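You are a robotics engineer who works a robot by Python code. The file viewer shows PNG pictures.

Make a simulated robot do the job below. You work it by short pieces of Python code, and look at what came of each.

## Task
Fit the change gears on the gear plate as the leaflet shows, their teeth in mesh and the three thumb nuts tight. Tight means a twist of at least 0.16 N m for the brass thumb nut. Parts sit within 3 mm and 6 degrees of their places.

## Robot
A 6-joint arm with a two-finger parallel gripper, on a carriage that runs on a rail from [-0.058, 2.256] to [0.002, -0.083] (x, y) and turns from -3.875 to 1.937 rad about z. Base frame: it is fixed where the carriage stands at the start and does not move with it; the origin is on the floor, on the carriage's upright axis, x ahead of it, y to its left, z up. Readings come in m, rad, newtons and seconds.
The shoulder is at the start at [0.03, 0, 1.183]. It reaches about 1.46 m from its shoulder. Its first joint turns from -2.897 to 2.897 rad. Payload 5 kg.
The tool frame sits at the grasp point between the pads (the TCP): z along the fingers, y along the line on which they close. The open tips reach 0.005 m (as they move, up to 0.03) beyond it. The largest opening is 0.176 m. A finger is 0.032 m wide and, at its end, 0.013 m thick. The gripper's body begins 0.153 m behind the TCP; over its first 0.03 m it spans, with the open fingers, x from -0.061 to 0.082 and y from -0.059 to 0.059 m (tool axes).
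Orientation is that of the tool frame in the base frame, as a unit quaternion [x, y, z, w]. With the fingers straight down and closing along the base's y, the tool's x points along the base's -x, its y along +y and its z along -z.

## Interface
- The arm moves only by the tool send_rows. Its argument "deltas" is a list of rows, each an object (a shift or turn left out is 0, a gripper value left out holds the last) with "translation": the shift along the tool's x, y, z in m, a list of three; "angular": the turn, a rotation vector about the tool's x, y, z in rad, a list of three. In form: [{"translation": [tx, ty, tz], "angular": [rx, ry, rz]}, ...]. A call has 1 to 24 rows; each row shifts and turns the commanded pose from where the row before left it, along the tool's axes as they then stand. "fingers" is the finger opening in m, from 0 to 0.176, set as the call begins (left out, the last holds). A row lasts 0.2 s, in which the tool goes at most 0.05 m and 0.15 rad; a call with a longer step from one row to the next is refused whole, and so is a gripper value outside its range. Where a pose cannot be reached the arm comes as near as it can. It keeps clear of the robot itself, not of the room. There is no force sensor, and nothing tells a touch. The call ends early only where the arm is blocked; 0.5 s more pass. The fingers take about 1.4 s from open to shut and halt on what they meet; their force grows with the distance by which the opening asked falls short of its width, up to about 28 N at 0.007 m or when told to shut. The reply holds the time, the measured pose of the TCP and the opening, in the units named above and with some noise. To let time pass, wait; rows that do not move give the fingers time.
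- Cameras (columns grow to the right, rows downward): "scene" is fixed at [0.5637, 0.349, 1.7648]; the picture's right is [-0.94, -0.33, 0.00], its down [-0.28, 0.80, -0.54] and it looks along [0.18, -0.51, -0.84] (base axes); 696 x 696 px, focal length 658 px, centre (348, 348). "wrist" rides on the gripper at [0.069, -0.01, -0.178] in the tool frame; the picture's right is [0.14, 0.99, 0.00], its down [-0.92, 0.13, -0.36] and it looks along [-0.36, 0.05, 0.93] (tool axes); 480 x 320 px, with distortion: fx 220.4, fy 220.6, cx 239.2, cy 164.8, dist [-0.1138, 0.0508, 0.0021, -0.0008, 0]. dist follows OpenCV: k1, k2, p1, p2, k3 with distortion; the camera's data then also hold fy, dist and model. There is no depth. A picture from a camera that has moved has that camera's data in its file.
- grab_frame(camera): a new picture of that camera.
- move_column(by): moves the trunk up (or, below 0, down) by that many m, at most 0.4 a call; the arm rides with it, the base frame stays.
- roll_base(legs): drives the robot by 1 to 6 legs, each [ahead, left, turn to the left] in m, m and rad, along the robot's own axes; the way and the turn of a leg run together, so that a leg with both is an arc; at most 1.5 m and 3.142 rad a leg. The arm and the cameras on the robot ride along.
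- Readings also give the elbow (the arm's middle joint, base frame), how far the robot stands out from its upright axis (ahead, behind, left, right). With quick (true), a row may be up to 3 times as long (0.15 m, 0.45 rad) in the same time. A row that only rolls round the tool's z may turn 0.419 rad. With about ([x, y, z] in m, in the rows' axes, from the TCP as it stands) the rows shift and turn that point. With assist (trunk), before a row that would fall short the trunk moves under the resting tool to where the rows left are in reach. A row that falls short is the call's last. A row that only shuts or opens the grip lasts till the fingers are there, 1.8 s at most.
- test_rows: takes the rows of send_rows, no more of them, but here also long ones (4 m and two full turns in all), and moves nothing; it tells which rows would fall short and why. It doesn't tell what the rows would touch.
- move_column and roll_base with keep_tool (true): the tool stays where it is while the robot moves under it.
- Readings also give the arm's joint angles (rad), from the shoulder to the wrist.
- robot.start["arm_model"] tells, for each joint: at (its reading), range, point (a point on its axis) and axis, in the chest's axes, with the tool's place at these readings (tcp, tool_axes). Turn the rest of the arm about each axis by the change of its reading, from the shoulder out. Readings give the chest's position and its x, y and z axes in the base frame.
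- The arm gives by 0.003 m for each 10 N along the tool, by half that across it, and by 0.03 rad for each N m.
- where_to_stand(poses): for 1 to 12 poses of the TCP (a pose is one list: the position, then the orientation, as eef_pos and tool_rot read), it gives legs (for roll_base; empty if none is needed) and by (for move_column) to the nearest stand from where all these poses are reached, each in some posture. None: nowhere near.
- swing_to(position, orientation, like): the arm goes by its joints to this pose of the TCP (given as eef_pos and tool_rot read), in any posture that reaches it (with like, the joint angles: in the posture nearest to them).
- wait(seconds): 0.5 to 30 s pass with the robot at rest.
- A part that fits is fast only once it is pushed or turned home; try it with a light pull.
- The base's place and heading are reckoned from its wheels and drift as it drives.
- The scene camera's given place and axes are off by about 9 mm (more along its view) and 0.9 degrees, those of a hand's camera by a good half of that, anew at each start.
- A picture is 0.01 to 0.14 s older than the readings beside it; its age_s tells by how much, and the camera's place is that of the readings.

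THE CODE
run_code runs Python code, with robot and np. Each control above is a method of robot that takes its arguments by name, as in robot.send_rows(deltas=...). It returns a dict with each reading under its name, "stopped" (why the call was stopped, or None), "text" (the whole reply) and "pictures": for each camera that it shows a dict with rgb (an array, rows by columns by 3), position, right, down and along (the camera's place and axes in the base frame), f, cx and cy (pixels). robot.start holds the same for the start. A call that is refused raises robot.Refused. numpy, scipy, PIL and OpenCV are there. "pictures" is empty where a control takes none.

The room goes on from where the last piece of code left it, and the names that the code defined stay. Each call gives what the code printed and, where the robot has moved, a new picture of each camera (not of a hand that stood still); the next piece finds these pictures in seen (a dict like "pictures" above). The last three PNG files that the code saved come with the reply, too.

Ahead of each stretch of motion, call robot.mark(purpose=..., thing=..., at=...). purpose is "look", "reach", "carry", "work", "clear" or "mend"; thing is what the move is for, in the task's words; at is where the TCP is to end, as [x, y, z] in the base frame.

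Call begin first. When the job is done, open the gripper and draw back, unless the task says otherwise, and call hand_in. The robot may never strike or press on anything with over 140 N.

Request:
begin()

```text
The code runs in /workdir/runs/start0.
time: 0.0
eef_pos: [0.6187, -0.5378, 1.1431]
tool_rot: [-0.001, 1.0, 0.0, 0.001]
width: 0.176
joint angles: [0.742, 0.565, 0.0, 1.613, 0.0, 0.963, -0.742]
elbow: [0.3156, -0.2609, 1.7077]
trunk travel left (down, up): [-0.15, 0.2]
robot x, y, heading: [-0.0018, 0.0017, 0.005]
stands out: [0.689, 0.247, 2.489, 0.658]
chest position: [0.001, 0.0003, 1.1829]
chest axes: [[1.0, 0.0, 0.0], [0.0, 1.0, 0.0], [0.0, 0.0, 1.0]]
at 0 s; pictures: scene, wrist
```

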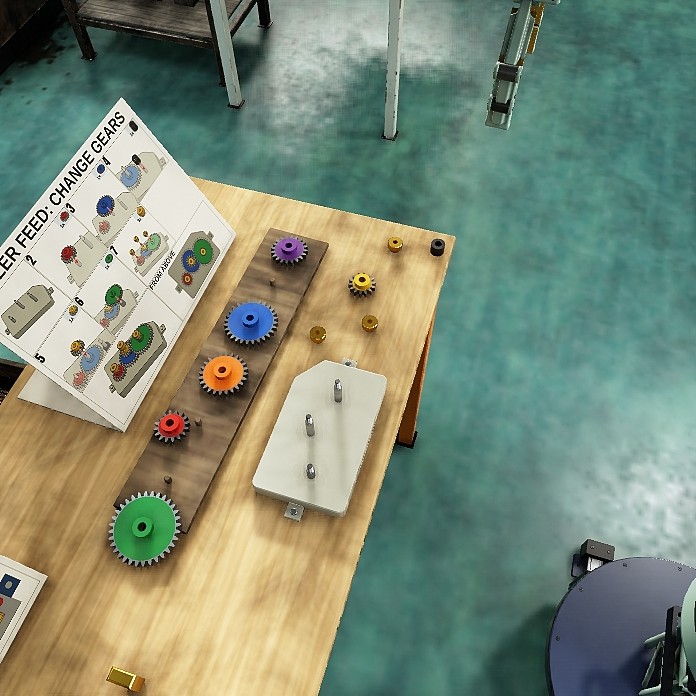

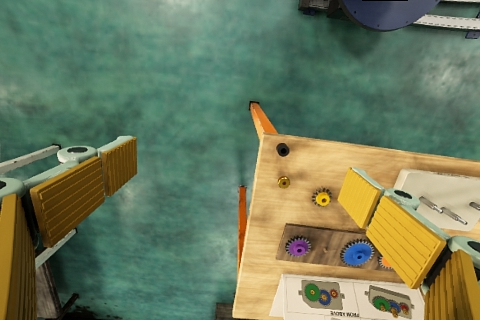

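```python
from PIL import Image
import cv2, os
print(os.getcwd())
print({k:(v if k!='pictures' else None) for k,v in robot.start.items() if k!='text'})
for c,p in robot.start['pictures'].items():
    print(c,{k:v for k,v in p.items() if k!='rgb'})
S=robot.start['pictures']['scene']; W0=robot.start['pictures']['wrist']
im=Image.fromarray(S['rgb'])
im.crop((0,80,250,450)).resize((1000,1480),Image.LANCZOS).save('a.png')
im.crop((90,200,470,590)).resize((1330,1365),Image.LANCZOS).save('b.png')
Image.fromarray(W0['rgb']).crop((230,120,480,320)).resize((1250,1000),Image.LANCZOS).save('c.png')
```

```text
/workdir/runs/start0
{'stopped': None, 'time': 0.0, 'eef_pos': [0.6187, -0.5378, 1.1431], 'tool_rot': [-0.001, 1.0, 0.0, 0.001], 'width': 0.176, 'joint angles': [0.742, 0.565, 0.0, 1.613, 0.0, 0.963, -0.742], 'elbow': [0.3156, -0.2609, 1.7077], 'trunk travel left (down, up)': [-0.15, 0.2], 'robot x, y, heading': [-0.0018, 0.0017, 0.005], 'stands out': [0.689, 0.247, 2.489, 0.658], 'chest position': [0.001, 0.0003, 1.1829], 'chest axes': [[1.0, 0.0, 0.0], [0.0, 1.0, 0.0], [0.0, 0.0, 1.0]], 'pictures': None, 'arm_model': {'at': [0.74089, 0.56496, 0.0, 1.61321, -0.00017, 0.96342, -0.74107], 'range': [[-2.86234, 2.86234], [-1.46608, 2.05949], [0.0, 0.0], [0.03491, 2.56563], [-2.86234, 2.86234], [-2.00713, 2.00713], [-3.00197, 3.00197]], 'point': [[0.03, 0.0, -0.178], [0.03, 0.0, 0.0], [0.107, -0.0704, 0.1646], [0.3147, -0.2604, 0.5245], [0.4248, -0.3612, 0.4756], [0.6186, -0.5385, 0.293], [0.6186, -0.5385, 0.223]], 'axis': [[0.0, 0.0, -1.0], [0.675, 0.7378, 0.0], [0.0, 0.0, 0.0], [0.675, 0.7378, 0.0], [0.6058, -0.5543, -0.5707], [0.675, 0.7378, -0.0001], [0.0, -0.0001, -1.0]], 'slides': [False, False, False, False, False, False, False], 'tcp': [0.6186, -0.5385, -0.04], 'tool_axes':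 [[-1.0, -0.0001, 0.0], [-0.0001, 1.0, -0.0001], [0.0, -0.0001, -1.0]]}}
scene {'position': array([0.5637, 0.349 , 1.7648]), 'right': array([-0.9424, -0.3345,  0.    ]), 'down': array([-0.2821,  0.795 , -0.537 ]), 'along': array([ 0.1796, -0.5061, -0.8436]), 'f': 658.4, 'cx': 348.0, 'cy': 348.0, 'age_s': 0.031}
wrist {'position': array([ 0.549 , -0.5488,  1.3204]), 'right': array([-1.383e-01,  9.904e-01, -1.000e-04]), 'down': array([0.9236, 0.129 , 0.361 ]), 'along': array([ 0.3575,  0.0498, -0.9325]), 'f': 220.4, 'cx': 239.2, 'cy': 164.8, 'fy': 220.6, 'dist': array([-0.1138,  0.0508,  0.0021, -0.0008,  0.    ]), 'model': 'radial', 'age_s': 0.035}
at 0 s; pictures: a.png, b.png, c.png
```

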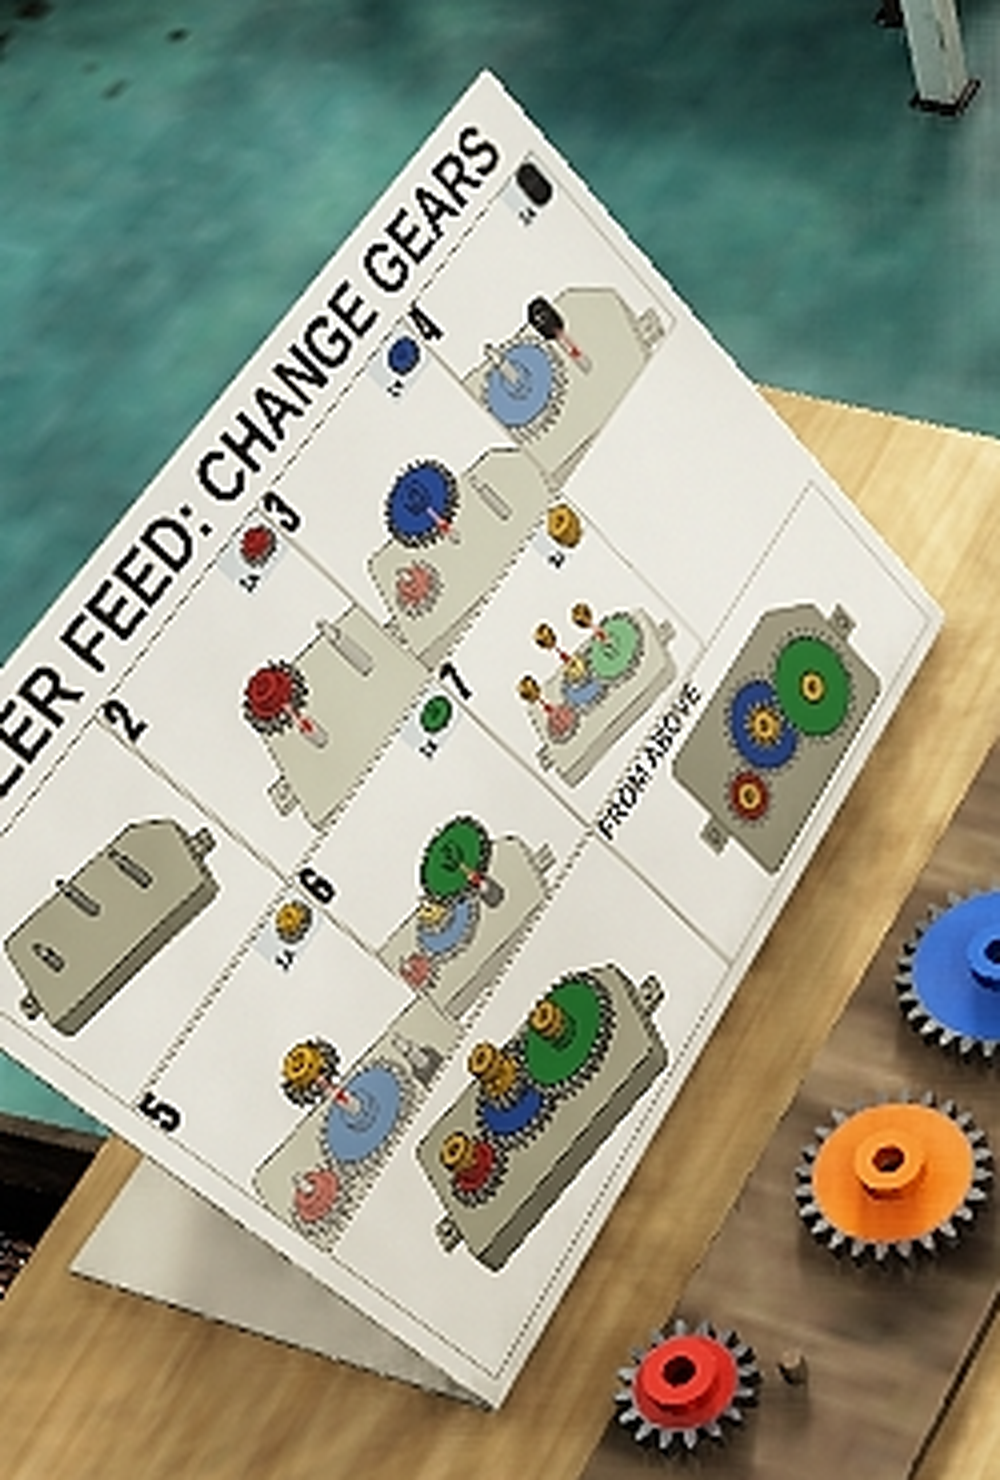

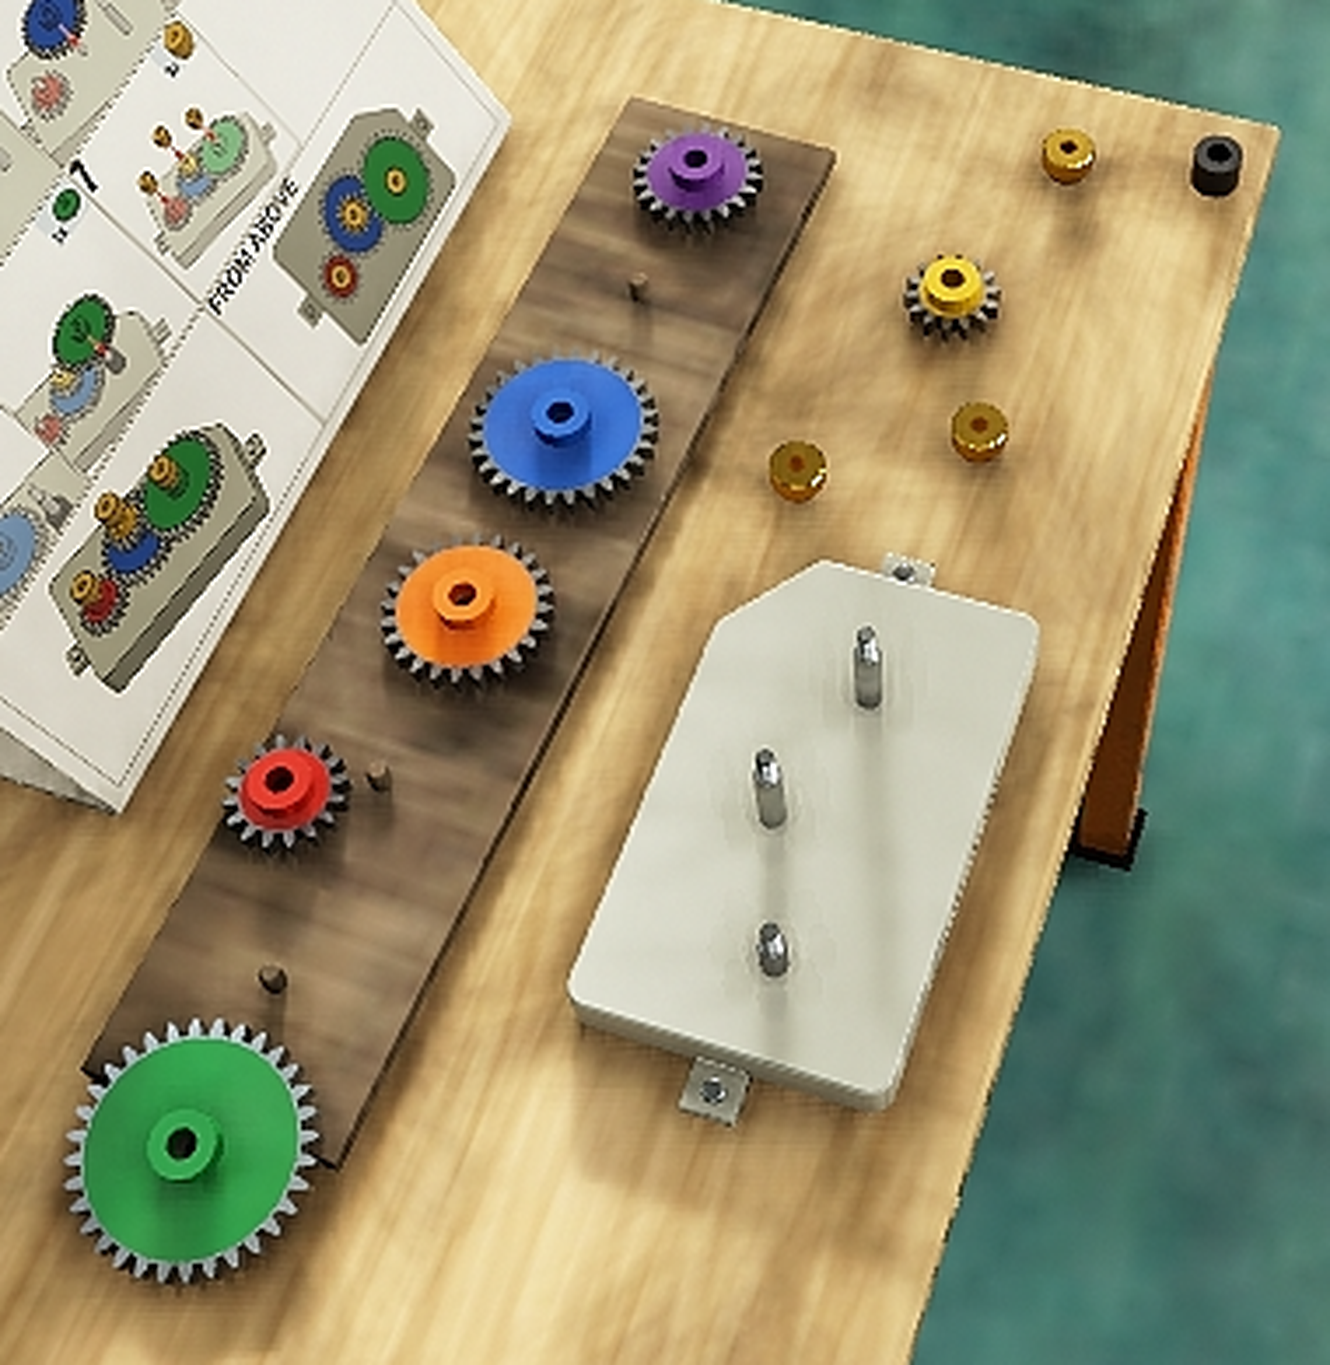

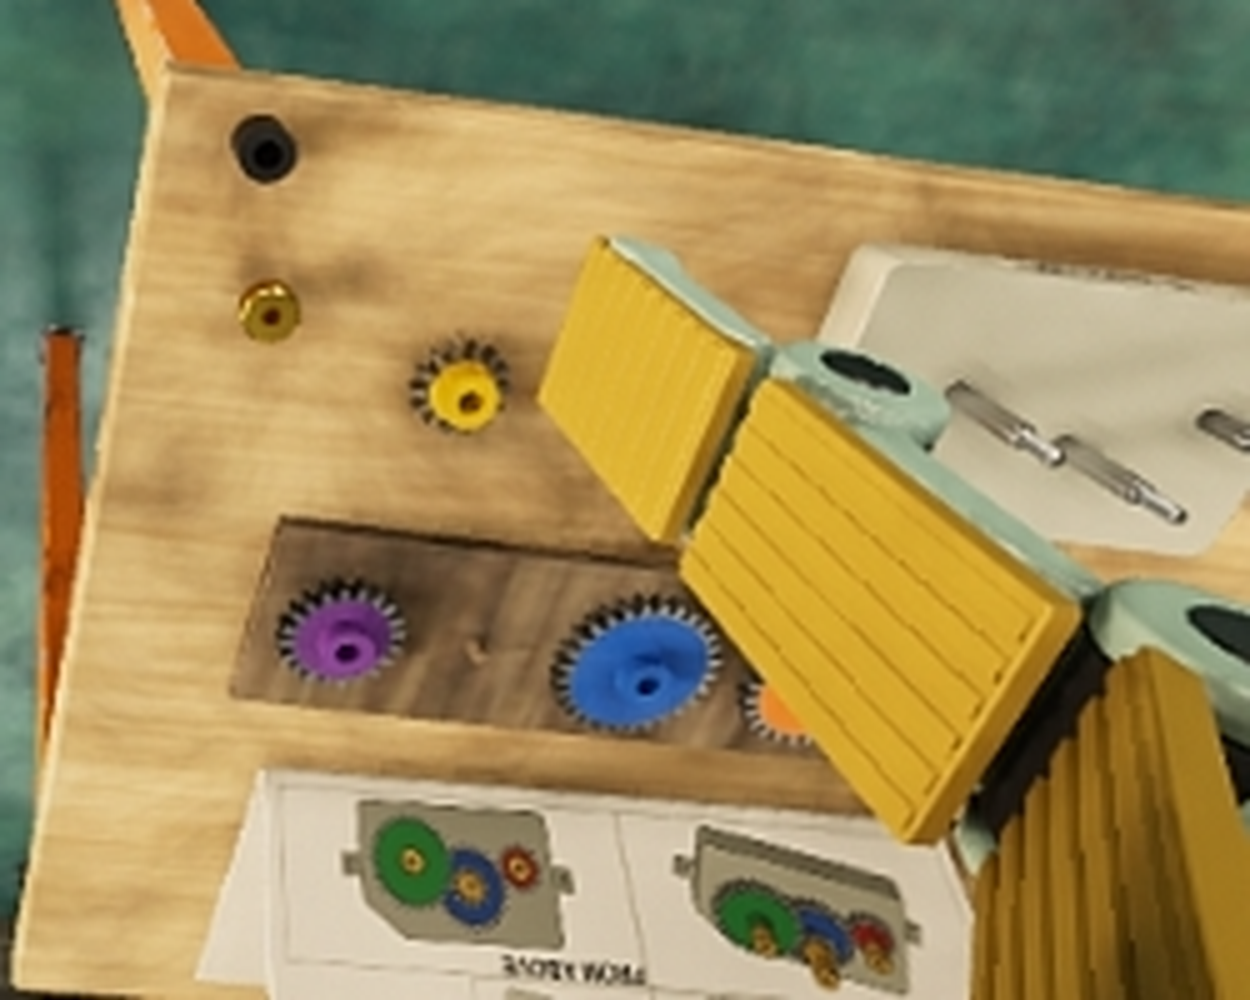

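```python
from scipy.spatial.transform import Rotation as R
from scipy.optimize import least_squares
def grab(cam,n=1):
    ps=[robot.grab_frame(camera=cam)['pictures'][cam] for _ in range(n)]
    p=dict(ps[-1]); p['rgb']=np.mean([q['rgb'].astype(float) for q in ps],0).round().astype(np.uint8)
    for k in ['position','right','down','along']:
        p[k]=np.mean([q[k] for q in ps],0)
    return p
r=robot.grab_frame(camera='scene'); print(r['text'])
S=grab('scene',8); W0=grab('wrist',8)
print({k:v for k,v in W0.items() if k!='rgb'})
def Kd(p):
    K=np.array([[p['f'],0,p['cx']],[0,p.get('fy',p['f']),p['cy']],[0,0,1.]])
    return K,np.array(p.get('dist',np.zeros(5)),float)
def Rc(p):
    M=np.array([p['right'],p['down'],p['along']]).T
    u,s,v=np.linalg.svd(M); return u@v
def ray(p,uv):
    K,d=Kd(p)
    x=cv2.undistortPointsIter(np.array(uv,float).reshape(-1,1,2),K,d,None,None,(3,50,1e-10)).reshape(-1,2)[0]
    v=Rc(p)@np.array([x[0],x[1],1]); return np.array(p['position']),v/np.linalg.norm(v)
def proj(p,X):
    K,d=Kd(p); X=np.array(X,float).reshape(-1,3)
    Xc=(X-p['position'])@Rc(p)
    return cv2.projectPoints(Xc,np.zeros(3),np.zeros(3),K,d)[0].reshape(-1,2)
def onz(p,uv,z):
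    o,v=ray(p,uv); return o+v*(z-o[2])/v[2]
def tri(obs):
    A=np.zeros((3,3));b=np.zeros(3); rs=[ray(p,uv) for p,uv in obs]
    for o,v in rs:
        M=np.eye(3)-np.outer(v,v);A+=M;b+=M@o
    X=np.linalg.solve(A,b)
    return X,[np.linalg.norm(np.cross(X-o,v)) for o,v in rs]
def sb(x,y): return (90+(x+.5)/3.5-.5,200+(y+.5)/3.5-.5)
def wc(x,y): return (230+(x+.5)/5-.5,120+(y+.5)/5-.5)
pairs={'spacer':((1219,152),(267,153)),'nut1':((1068,147),(271,316)),'yellow':((953,278),(470,403)),'purple':((695,158),(345,652)),'blue':((560,412),(646,684)),'corner':((1279,130),(168,66)),'board1':((835,152),(282,518)),'board2':((632,98),(230,692)),'stud3':((866,633),(1056,458)),'stud2':((765,756),(1180,516)),'stud3b':((870,700),(958,392))}
for k,(a,b) in pairs.items():
    X,e=tri([(S,sb(*a)),(W0,wc(*b))]); print(k,X.round(4),np.round(e,4))
# leaflet rectification
src=np.float32([[-110,362],[121.5,97.5],[236,233],[124.5,432]])
def sa(x,y): return (x/4,80+y/4)
# corners: top right, bottom right, bottom left known; top left from edge intersection
def inter(a,b,c,d):
    l1=np.cross([*a,1],[*b,1]);l2=np.cross([*c,1],[*d,1]);p=np.cross(l1,l2);return p[:2]/p[2]
TL=inter(sa(487,68),sa(0,672),sa(497,1410),sa(0,1052))
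src=np.float32([TL,sa(487,68),sa(945,612),sa(497,1410)])
H=cv2.getPerspectiveTransform(src,np.float32([[0,0],[1600,0],[1600,1130],[0,1130]]))
Image.fromarray(cv2.warpPerspective(S['rgb'],H,(1600,1130),flags=cv2.INTER_CUBIC)).save('a.png')
```

```text
taken
{'position': array([ 0.549 , -0.5488,  1.3204]), 'right': array([-1.383e-01,  9.904e-01, -1.000e-04]), 'down': array([0.9236, 0.129 , 0.361 ]), 'along': array([ 0.3575,  0.0498, -0.9325]), 'f': 220.4, 'cx': 239.2, 'cy': 164.8, 'fy': 220.6, 'dist': array([-0.1138,  0.0508,  0.0021, -0.0008,  0.    ]), 'model': 'radial', 'age_s': 0.035}
spacer [ 0.6735 -0.4396  0.8831] [0.0017 0.0017]
nut1 [ 0.7479 -0.4209  0.8791] [0.0009 0.0009]
yellow [ 0.7762 -0.3195  0.8825] [0.0004 0.0004]
purple [ 0.9216 -0.3444  0.8885] [0.0009 0.0009]
blue [ 0.9223 -0.179   0.8904] [0.0023 0.0023]
corner [ 0.6492 -0.4841  0.861 ] [0.0033 0.0033]
board1 [ 0.8621 -0.3877  0.8672] [0.0011 0.0011]
board2 [ 0.9771 -0.3893  0.8657] [0.0003 0.0003]
stud3 [ 0.7363 -0.0867  0.9439] [0.0015 0.0015]
stud2 [ 0.7552 -0.0204  0.9449] [0.0021 0.0021]
stud3b [ 0.7353 -0.0855  0.8887] [0.002 0.002]
at 0 s; pictures: a.png
```

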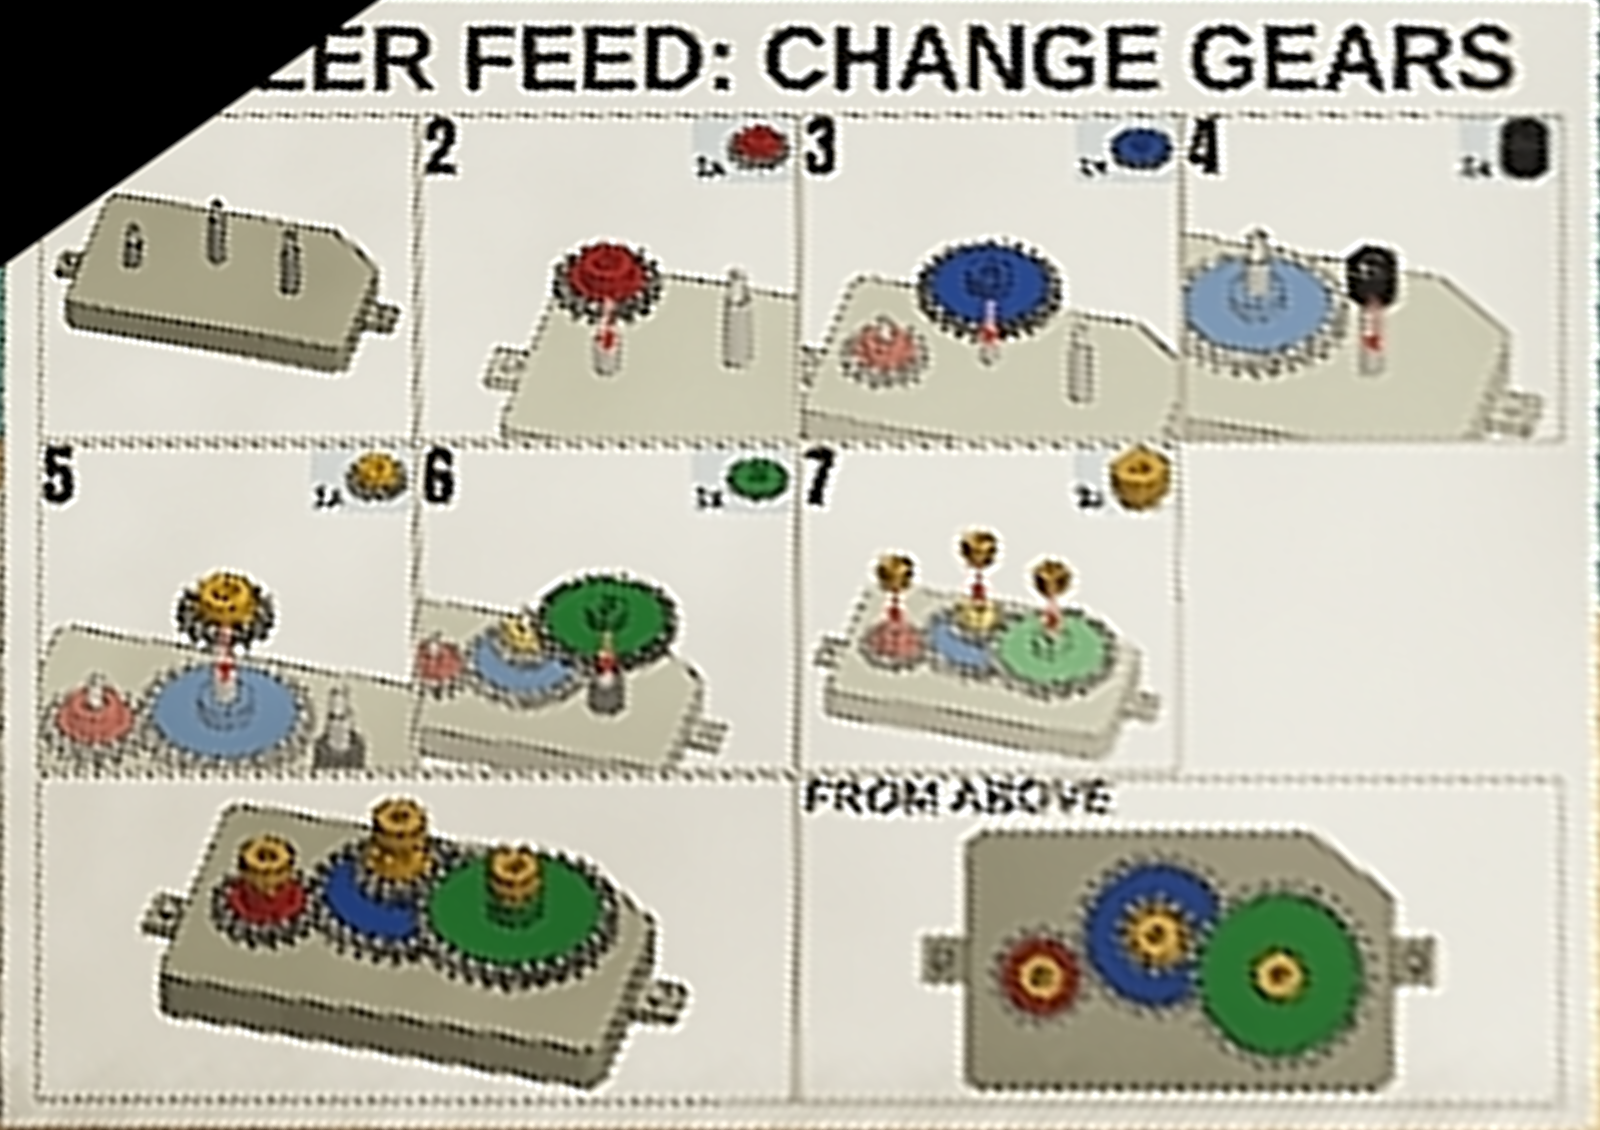

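```python
def ortho(p,c,half,z,res=0.0002,interp=cv2.INTER_CUBIC):
    # picture: right = +y, down = +x (as the wrist camera sees it)
    if np.isscalar(half): half=(half,half)
    nx=int(2*half[0]/res); ny=int(2*half[1]/res)
    xs=c[0]-half[0]+(np.arange(nx)+.5)*res; ys=c[1]-half[1]+(np.arange(ny)+.5)*res
    X,Y=np.meshgrid(xs,ys,indexing='ij')
    P=np.stack([X,Y,np.full_like(X,z)],-1).reshape(-1,3)
    uv=projf(p,P).reshape(nx,ny,2).astype(np.float32)
    return cv2.remap(p['rgb'],uv[...,0],uv[...,1],interp)
def projf(p,X):
    K,d=Kd(p); Xc=(np.asarray(X,float).reshape(-1,3)-p['position'])@Rc(p)
    x=Xc[:,0]/Xc[:,2];y=Xc[:,1]/Xc[:,2];r2=x*x+y*y
    f=1+d[0]*r2+d[1]*r2*r2+d[4]*r2**3
    xd=x*f+2*d[2]*x*y+d[3]*(r2+2*x*x); yd=y*f+d[2]*(r2+2*y*y)+2*d[3]*x*y
    return np.stack([K[0,0]*xd+K[0,2],K[1,1]*yd+K[1,2]],-1)
Image.fromarray(ortho(S,(0.82,-0.13),(0.22,0.38),0.88,0.0005)).save('a.png')
for k,uv,z in [('red',(279,780),.889),('orange',(462,595),.889),('green',(181,1143),.889),('blue',(560,412),.889),('nut2',(979,426),.879),('nut3',(796,463),.879),('s1base',(774,962),.8885),('s2base',(773,815),.8885),('s3base',(870,698),.8885),('s1top',(771,930),.92)]:
    print(k,onz(S,sb(*uv),z).round(4))
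Image.fromarray(S['rgb']).crop((280,365,370,495)).resize((900,1300),Image.BICUBIC).save('b.png')
Image.fromarray(S['rgb']).crop((100,390,220,580)).resize((840,1330),Image.BICUBIC).save('c.png')
```

```text
red [0.9544 0.0339 0.889 ]
orange [ 0.9208 -0.0738  0.889 ]
green [0.9171 0.1843 0.889 ]
blue [ 0.9205 -0.1786  0.889 ]
nut2 [ 0.7366 -0.2428  0.879 ]
nut3 [ 0.8098 -0.1947  0.879 ]
s1base [0.7291 0.0395 0.8885]
s2base [ 0.753  -0.0207  0.8885]
s3base [ 0.7337 -0.086   0.8885]
s1top [0.729  0.0387 0.92  ]
at 0 s; pictures: a.png, b.png, c.png
```

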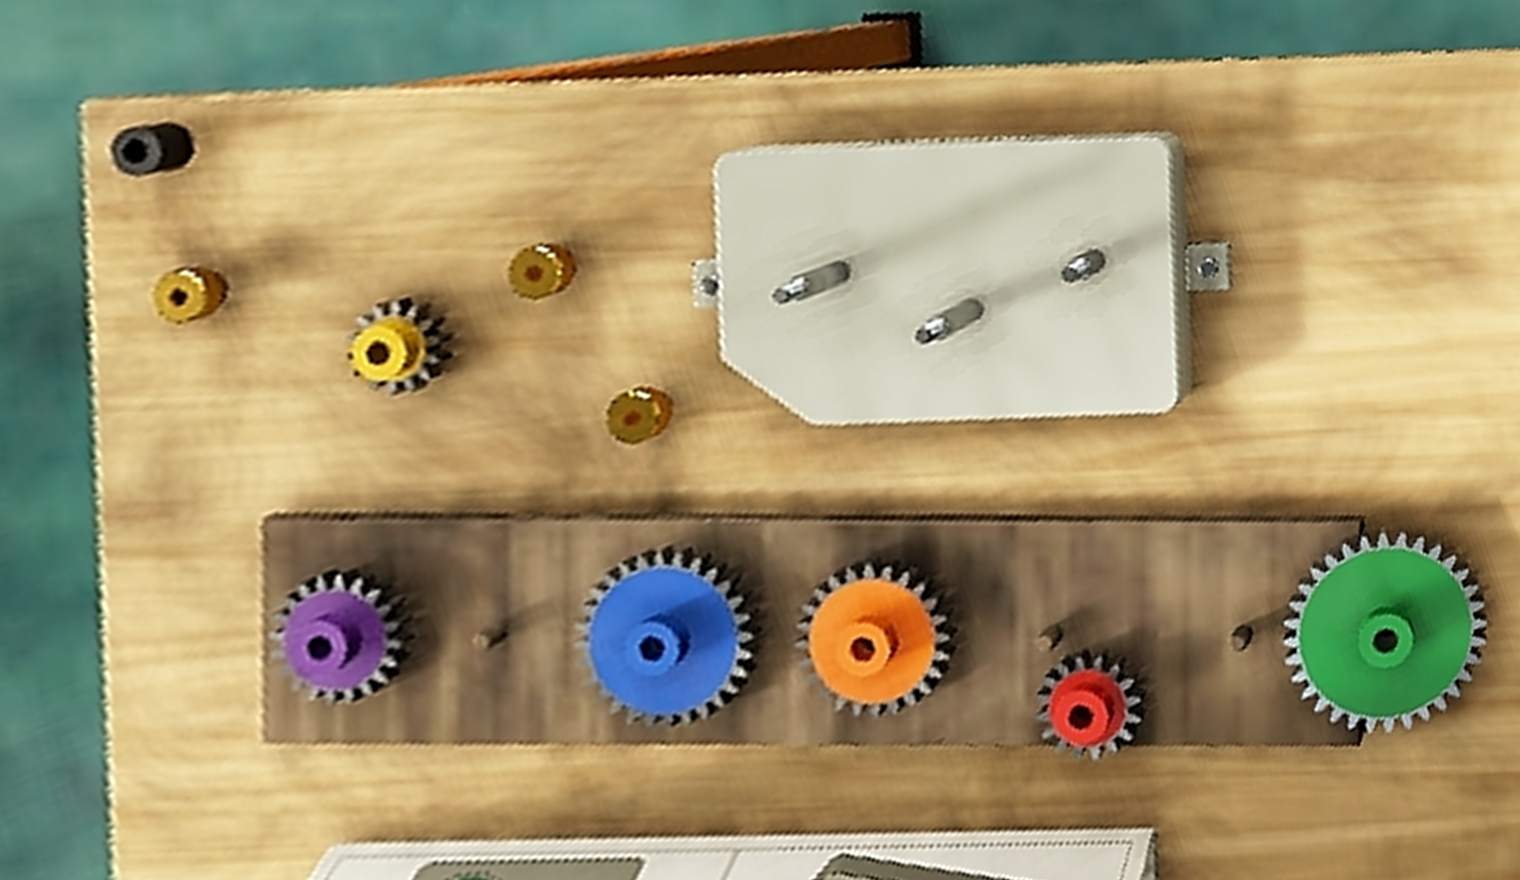

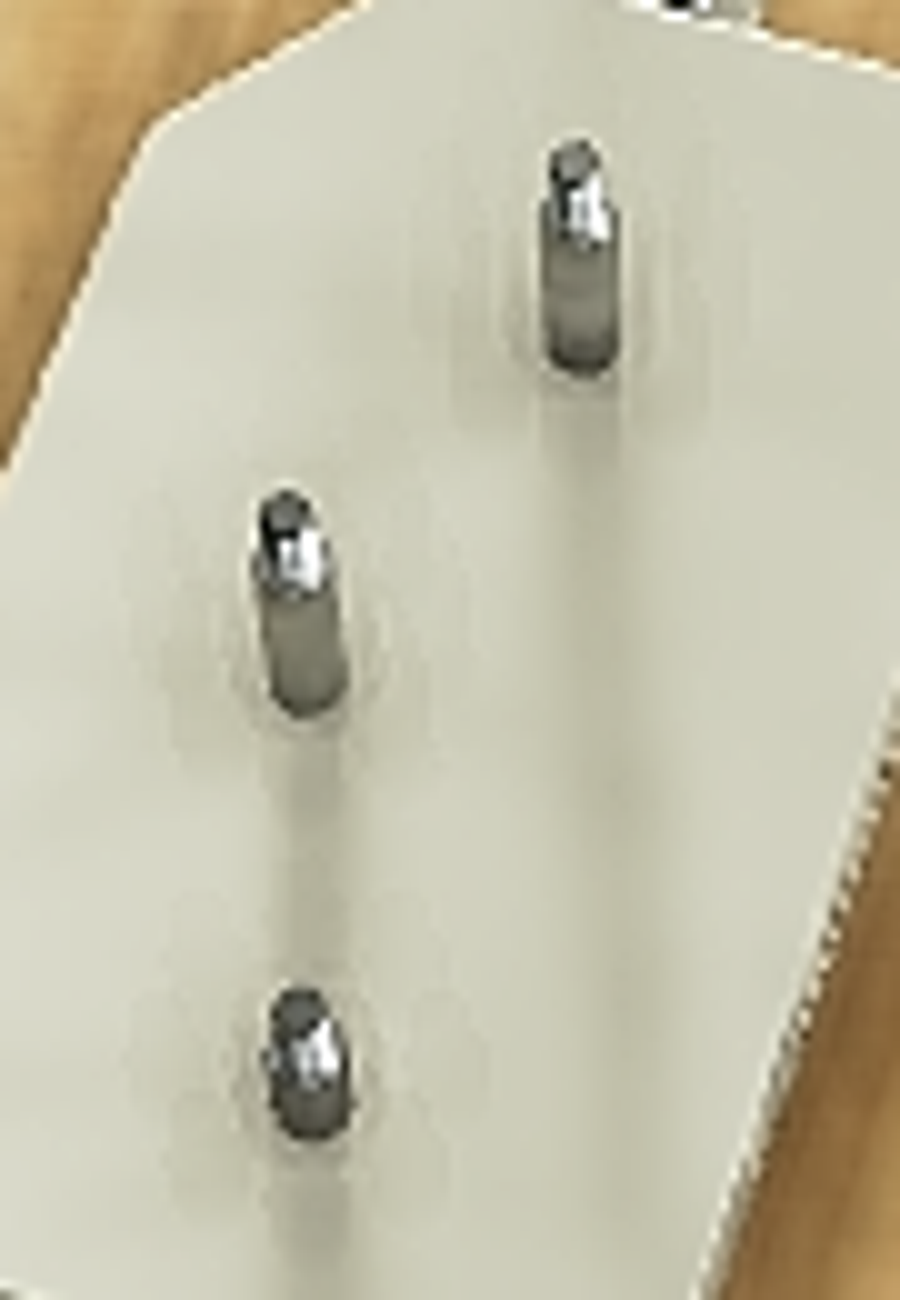

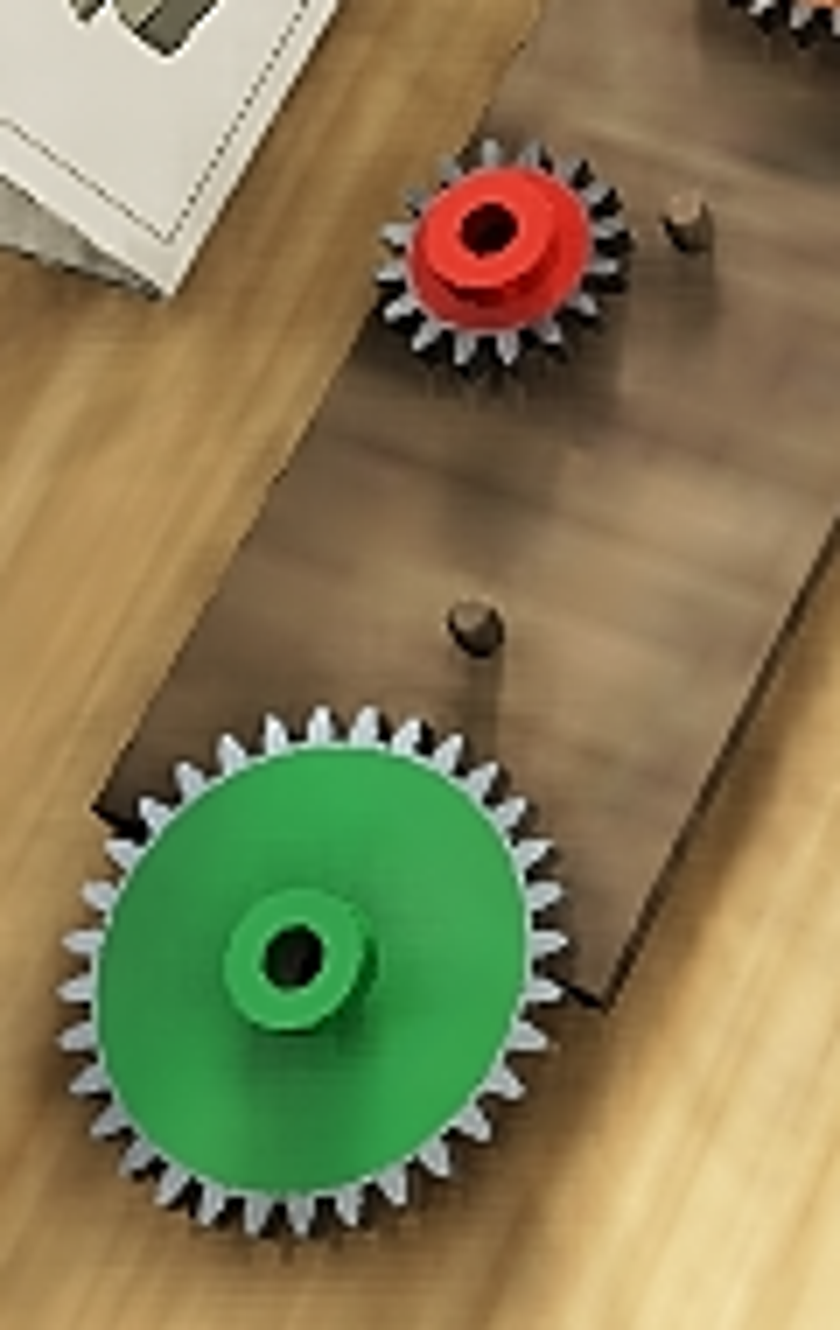

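```python
R0=R.from_quat([0,1,0,0])
def RY(yaw): return R.from_rotvec([0,0,yaw])*R0
cmd={'p':np.array([0.6186,-0.5382,1.1430]),'R':R0}
last={}
views=[]
def mkrows(wps,vmax=0.045,wmax=0.14,ease=True):
    """wps: list of (pos,Rot[,vmax]); straight pieces"""
    rows=[];p=cmd['p'].copy();Rr=cmd['R']
    for w in wps:
        q=np.array(w[0],float);Q=w[1] if w[1] is not None else Rr
        v=w[2] if len(w)>2 else vmax
        rv=(Rr.inv()*Q).as_rotvec()
        n=max(1,int(np.ceil(max(np.linalg.norm(q-p)/v,np.linalg.norm(rv)/wmax)-1e-9)))
        p0=p.copy();Rs=Rr
        for i in range(1,n+1):
            pn=p0+(q-p0)*i/n;Rn=Rs*R.from_rotvec(rv*i/n)
            rows.append({'translation':Rr.inv().apply(pn-p).tolist(),'angular':(Rr.inv()*Rn).as_rotvec().tolist()})
            p=pn;Rr=Rn
    return rows,p,Rr
def report(r):
    last.clear();last.update(r)
    e=np.array(r['eef_pos'])-cmd['p']; a=(R.from_quat(r['tool_rot'])*cmd['R'].inv()).as_rotvec()
    print('t',r['time'],'pos',r['eef_pos'],'err mm',(e*1000).round(1),'rot err',a.round(4),'w',r['width'],'j7',r['joint angles'][-1],'stopped',r['stopped'])
def send(rows,p,Rr,fingers=None):
    assert len(rows)<=24,len(rows)
    kw={} if fingers is None else {'fingers':fingers}
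    r=robot.send_rows(deltas=rows,**kw)
    cmd['p']=p;cmd['R']=Rr;report(r);return r
def go(wps,fingers=None,**k):
    rows,p,Rr=mkrows(wps,**k); return send(rows,p,Rr,fingers)
def snap(name,n=4,scene=True):
    v={'name':name,'w':grab('wrist',n),'pos':np.array(last['eef_pos']),'quat':np.array(last['tool_rot']),'width':last['width'],'cmd':(cmd['p'].copy(),cmd['R'])}
    if scene: v['s']=grab('scene',n)
    views.append(v); return v
def up(p,box=None,s=3,fn='a.png'):
    im=Image.fromarray(p['rgb'] if isinstance(p,dict) else p)
    if box: im=im.crop(box)
    im=im.resize((int(im.width*s),int(im.height*s)),Image.BICUBIC); im.save(fn); return im
views.append({'name':'start','w':W0,'s':S,'pos':np.array(robot.start['eef_pos']),'quat':np.array(robot.start['tool_rot']),'width':.176,'cmd':(cmd['p'].copy(),R0)})
robot.mark(purpose='reach',thing='red gear',at=[0.954,0.034,0.905])
r=go([((0.70,-0.27,1.07),R0)],fingers=0.05)
print(r['text'])
v=snap('way1'); up(v['w'])
print({k:x for k,x in v['w'].items() if k!='rgb'})
```

```text
t 2.0 pos [0.7021, -0.2705, 1.0696] err mm [ 2.1 -0.5 -0.4] rot err [-0.006  0.    -0.004] w 0.0495 j7 -0.367 stopped None
time: 2.0
eef_pos: [0.7021, -0.2705, 1.0696]
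tool_rot: [0.002, 1.0, -0.003, 0.0]
width: 0.0495
joint angles: [0.379, 0.536, 0.0, 1.861, -0.012, 0.745, -0.367]
elbow: [0.3712, -0.137, 1.7189]
joints allow a turn about the tool's z of: [3.316, -2.618]
trunk travel left (down, up): [-0.15, 0.2]
robot x, y, heading: [-0.0018, 0.0017, 0.005]
stands out: [0.771, 0.247, 2.489, 0.33]
chest position: [0.001, 0.0002, 1.1829]
chest axes: [[1.0, -0.0001, 0.0], [0.0001, 1.0, 0.0001], [0.0, -0.0001, 1.0]]
{'position': array([ 0.6313, -0.277 ,  1.2482]), 'right': array([-0.1359,  0.9907, -0.0087]), 'down': array([0.9242, 0.1299, 0.3591]), 'along': array([ 0.3569,  0.0408, -0.9332]), 'f': 220.4, 'cx': 239.2, 'cy': 164.8, 'fy': 220.6, 'dist': array([-0.1138,  0.0508,  0.0021, -0.0008,  0.    ]), 'model': 'radial', 'age_s': 0.048}
at 2 s; pictures: scene, wrist, a.png
```

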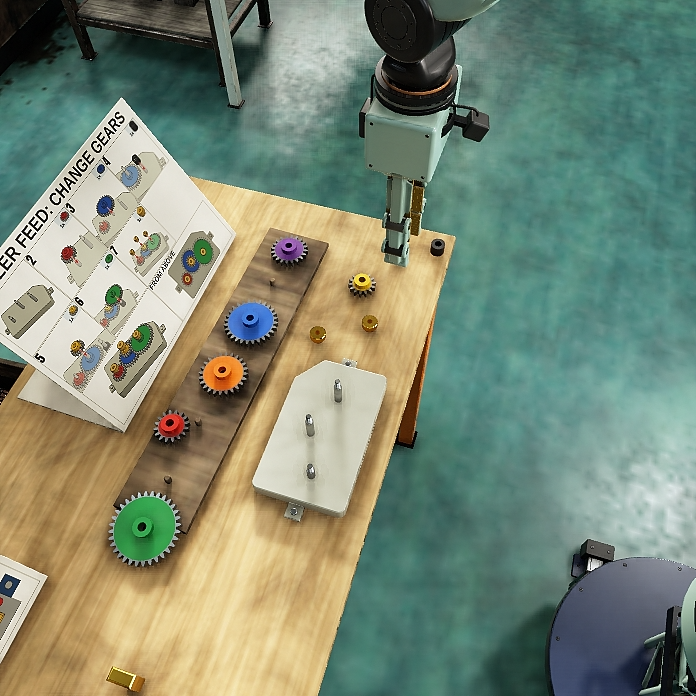

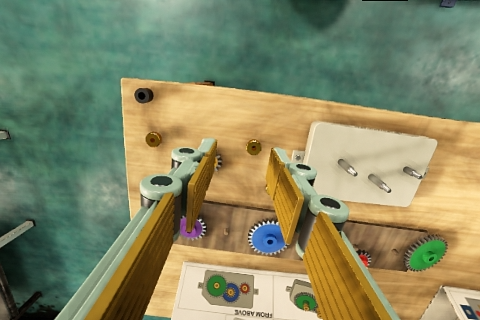

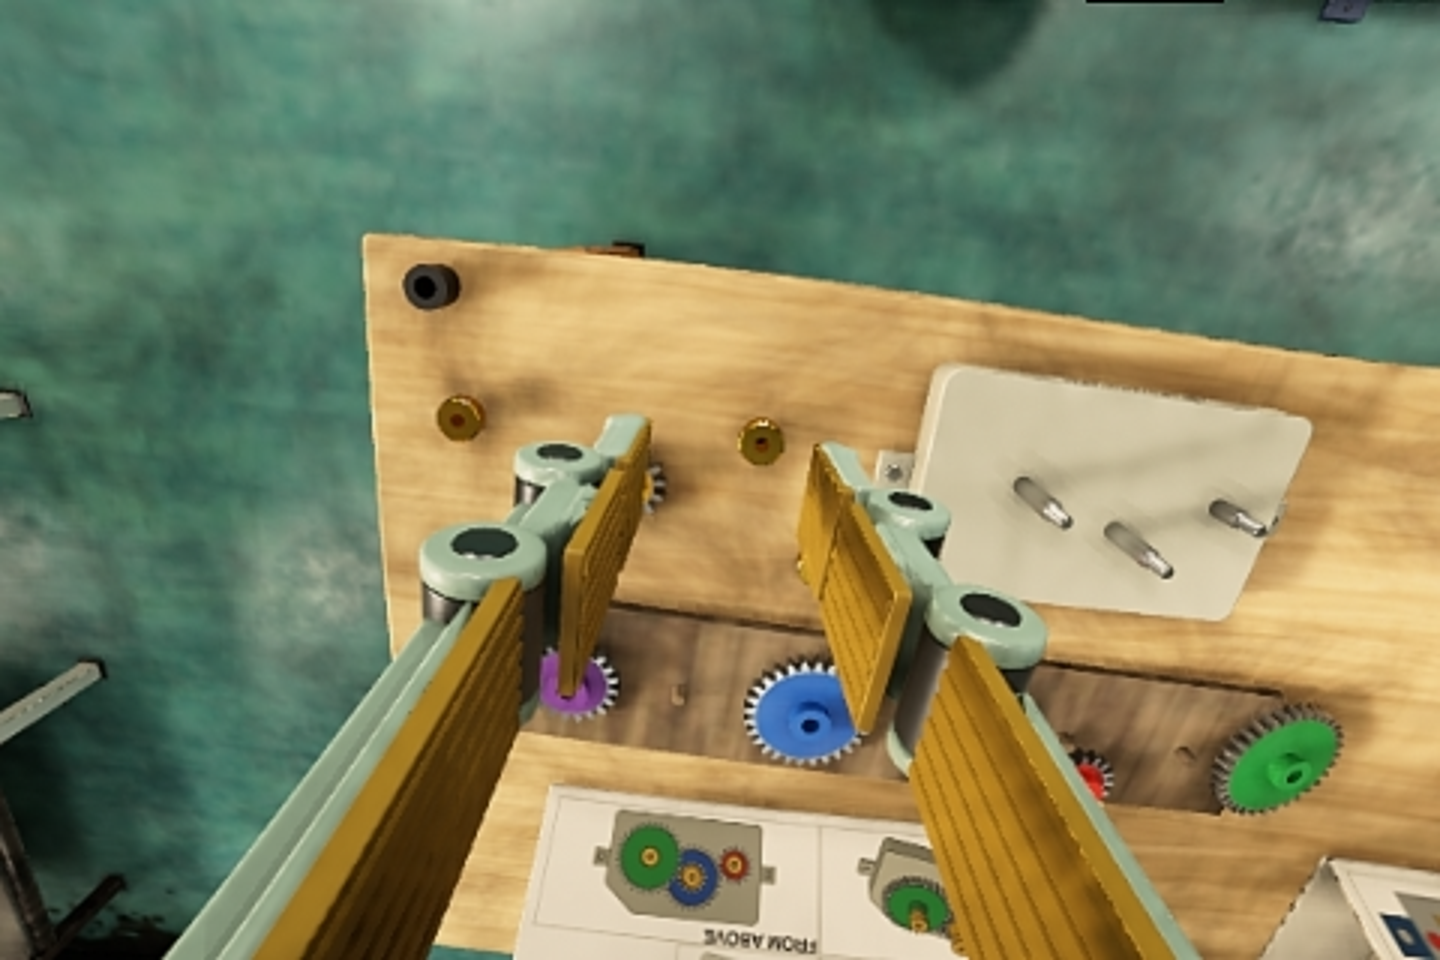

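```python
print({k:x for k,x in seen['wrist'].items() if k!='rgb'})
print(r['pictures'].keys())
for i in range(3):
    g=robot.grab_frame(camera='wrist'); print({k:x for k,x in g.items() if k not in('pictures',)}); print({k:x for k,x in g['pictures']['wrist'].items() if k in('position','right','along','age_s')})
t=robot.test_rows(deltas=[{'translation':[0,0,0]}]); print(t['text'])
up(views[-1]['s'],(350,130,470,290),8,'b.png')
up(views[-1]['w'],(160,120,330,260),8,'c.png')
```

```text
{'position': array([ 0.6313, -0.277 ,  1.2482]), 'right': array([-0.1359,  0.9907, -0.0087]), 'down': array([0.9242, 0.1299, 0.3591]), 'along': array([ 0.3569,  0.0408, -0.9332]), 'f': 220.4, 'cx': 239.2, 'cy': 164.8, 'fy': 220.6, 'dist': array([-0.1138,  0.0508,  0.0021, -0.0008,  0.    ]), 'model': 'radial', 'age_s': 0.048}
dict_keys([])
{'stopped': None, 'text': 'taken', 'taken': ''}
{'position': array([ 0.6313, -0.277 ,  1.2482]), 'right': array([-0.1359,  0.9907, -0.0087]), 'along': array([ 0.3569,  0.0408, -0.9332]), 'age_s': 0.048}
{'stopped': None, 'text': 'taken', 'taken': ''}
{'position': array([ 0.6313, -0.277 ,  1.2482]), 'right': array([-0.1359,  0.9907, -0.0087]), 'along': array([ 0.3569,  0.0408, -0.9332]), 'age_s': 0.048}
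{'stopped': None, 'text': 'taken', 'taken': ''}
{'position': array([ 0.6313, -0.277 ,  1.2482]), 'right': array([-0.1359,  0.9907, -0.0087]), 'along': array([ 0.3569,  0.0408, -0.9332]), 'age_s': 0.048}
every row is in reach
at 2 s; pictures: scene, wrist, b.png, c.png
```

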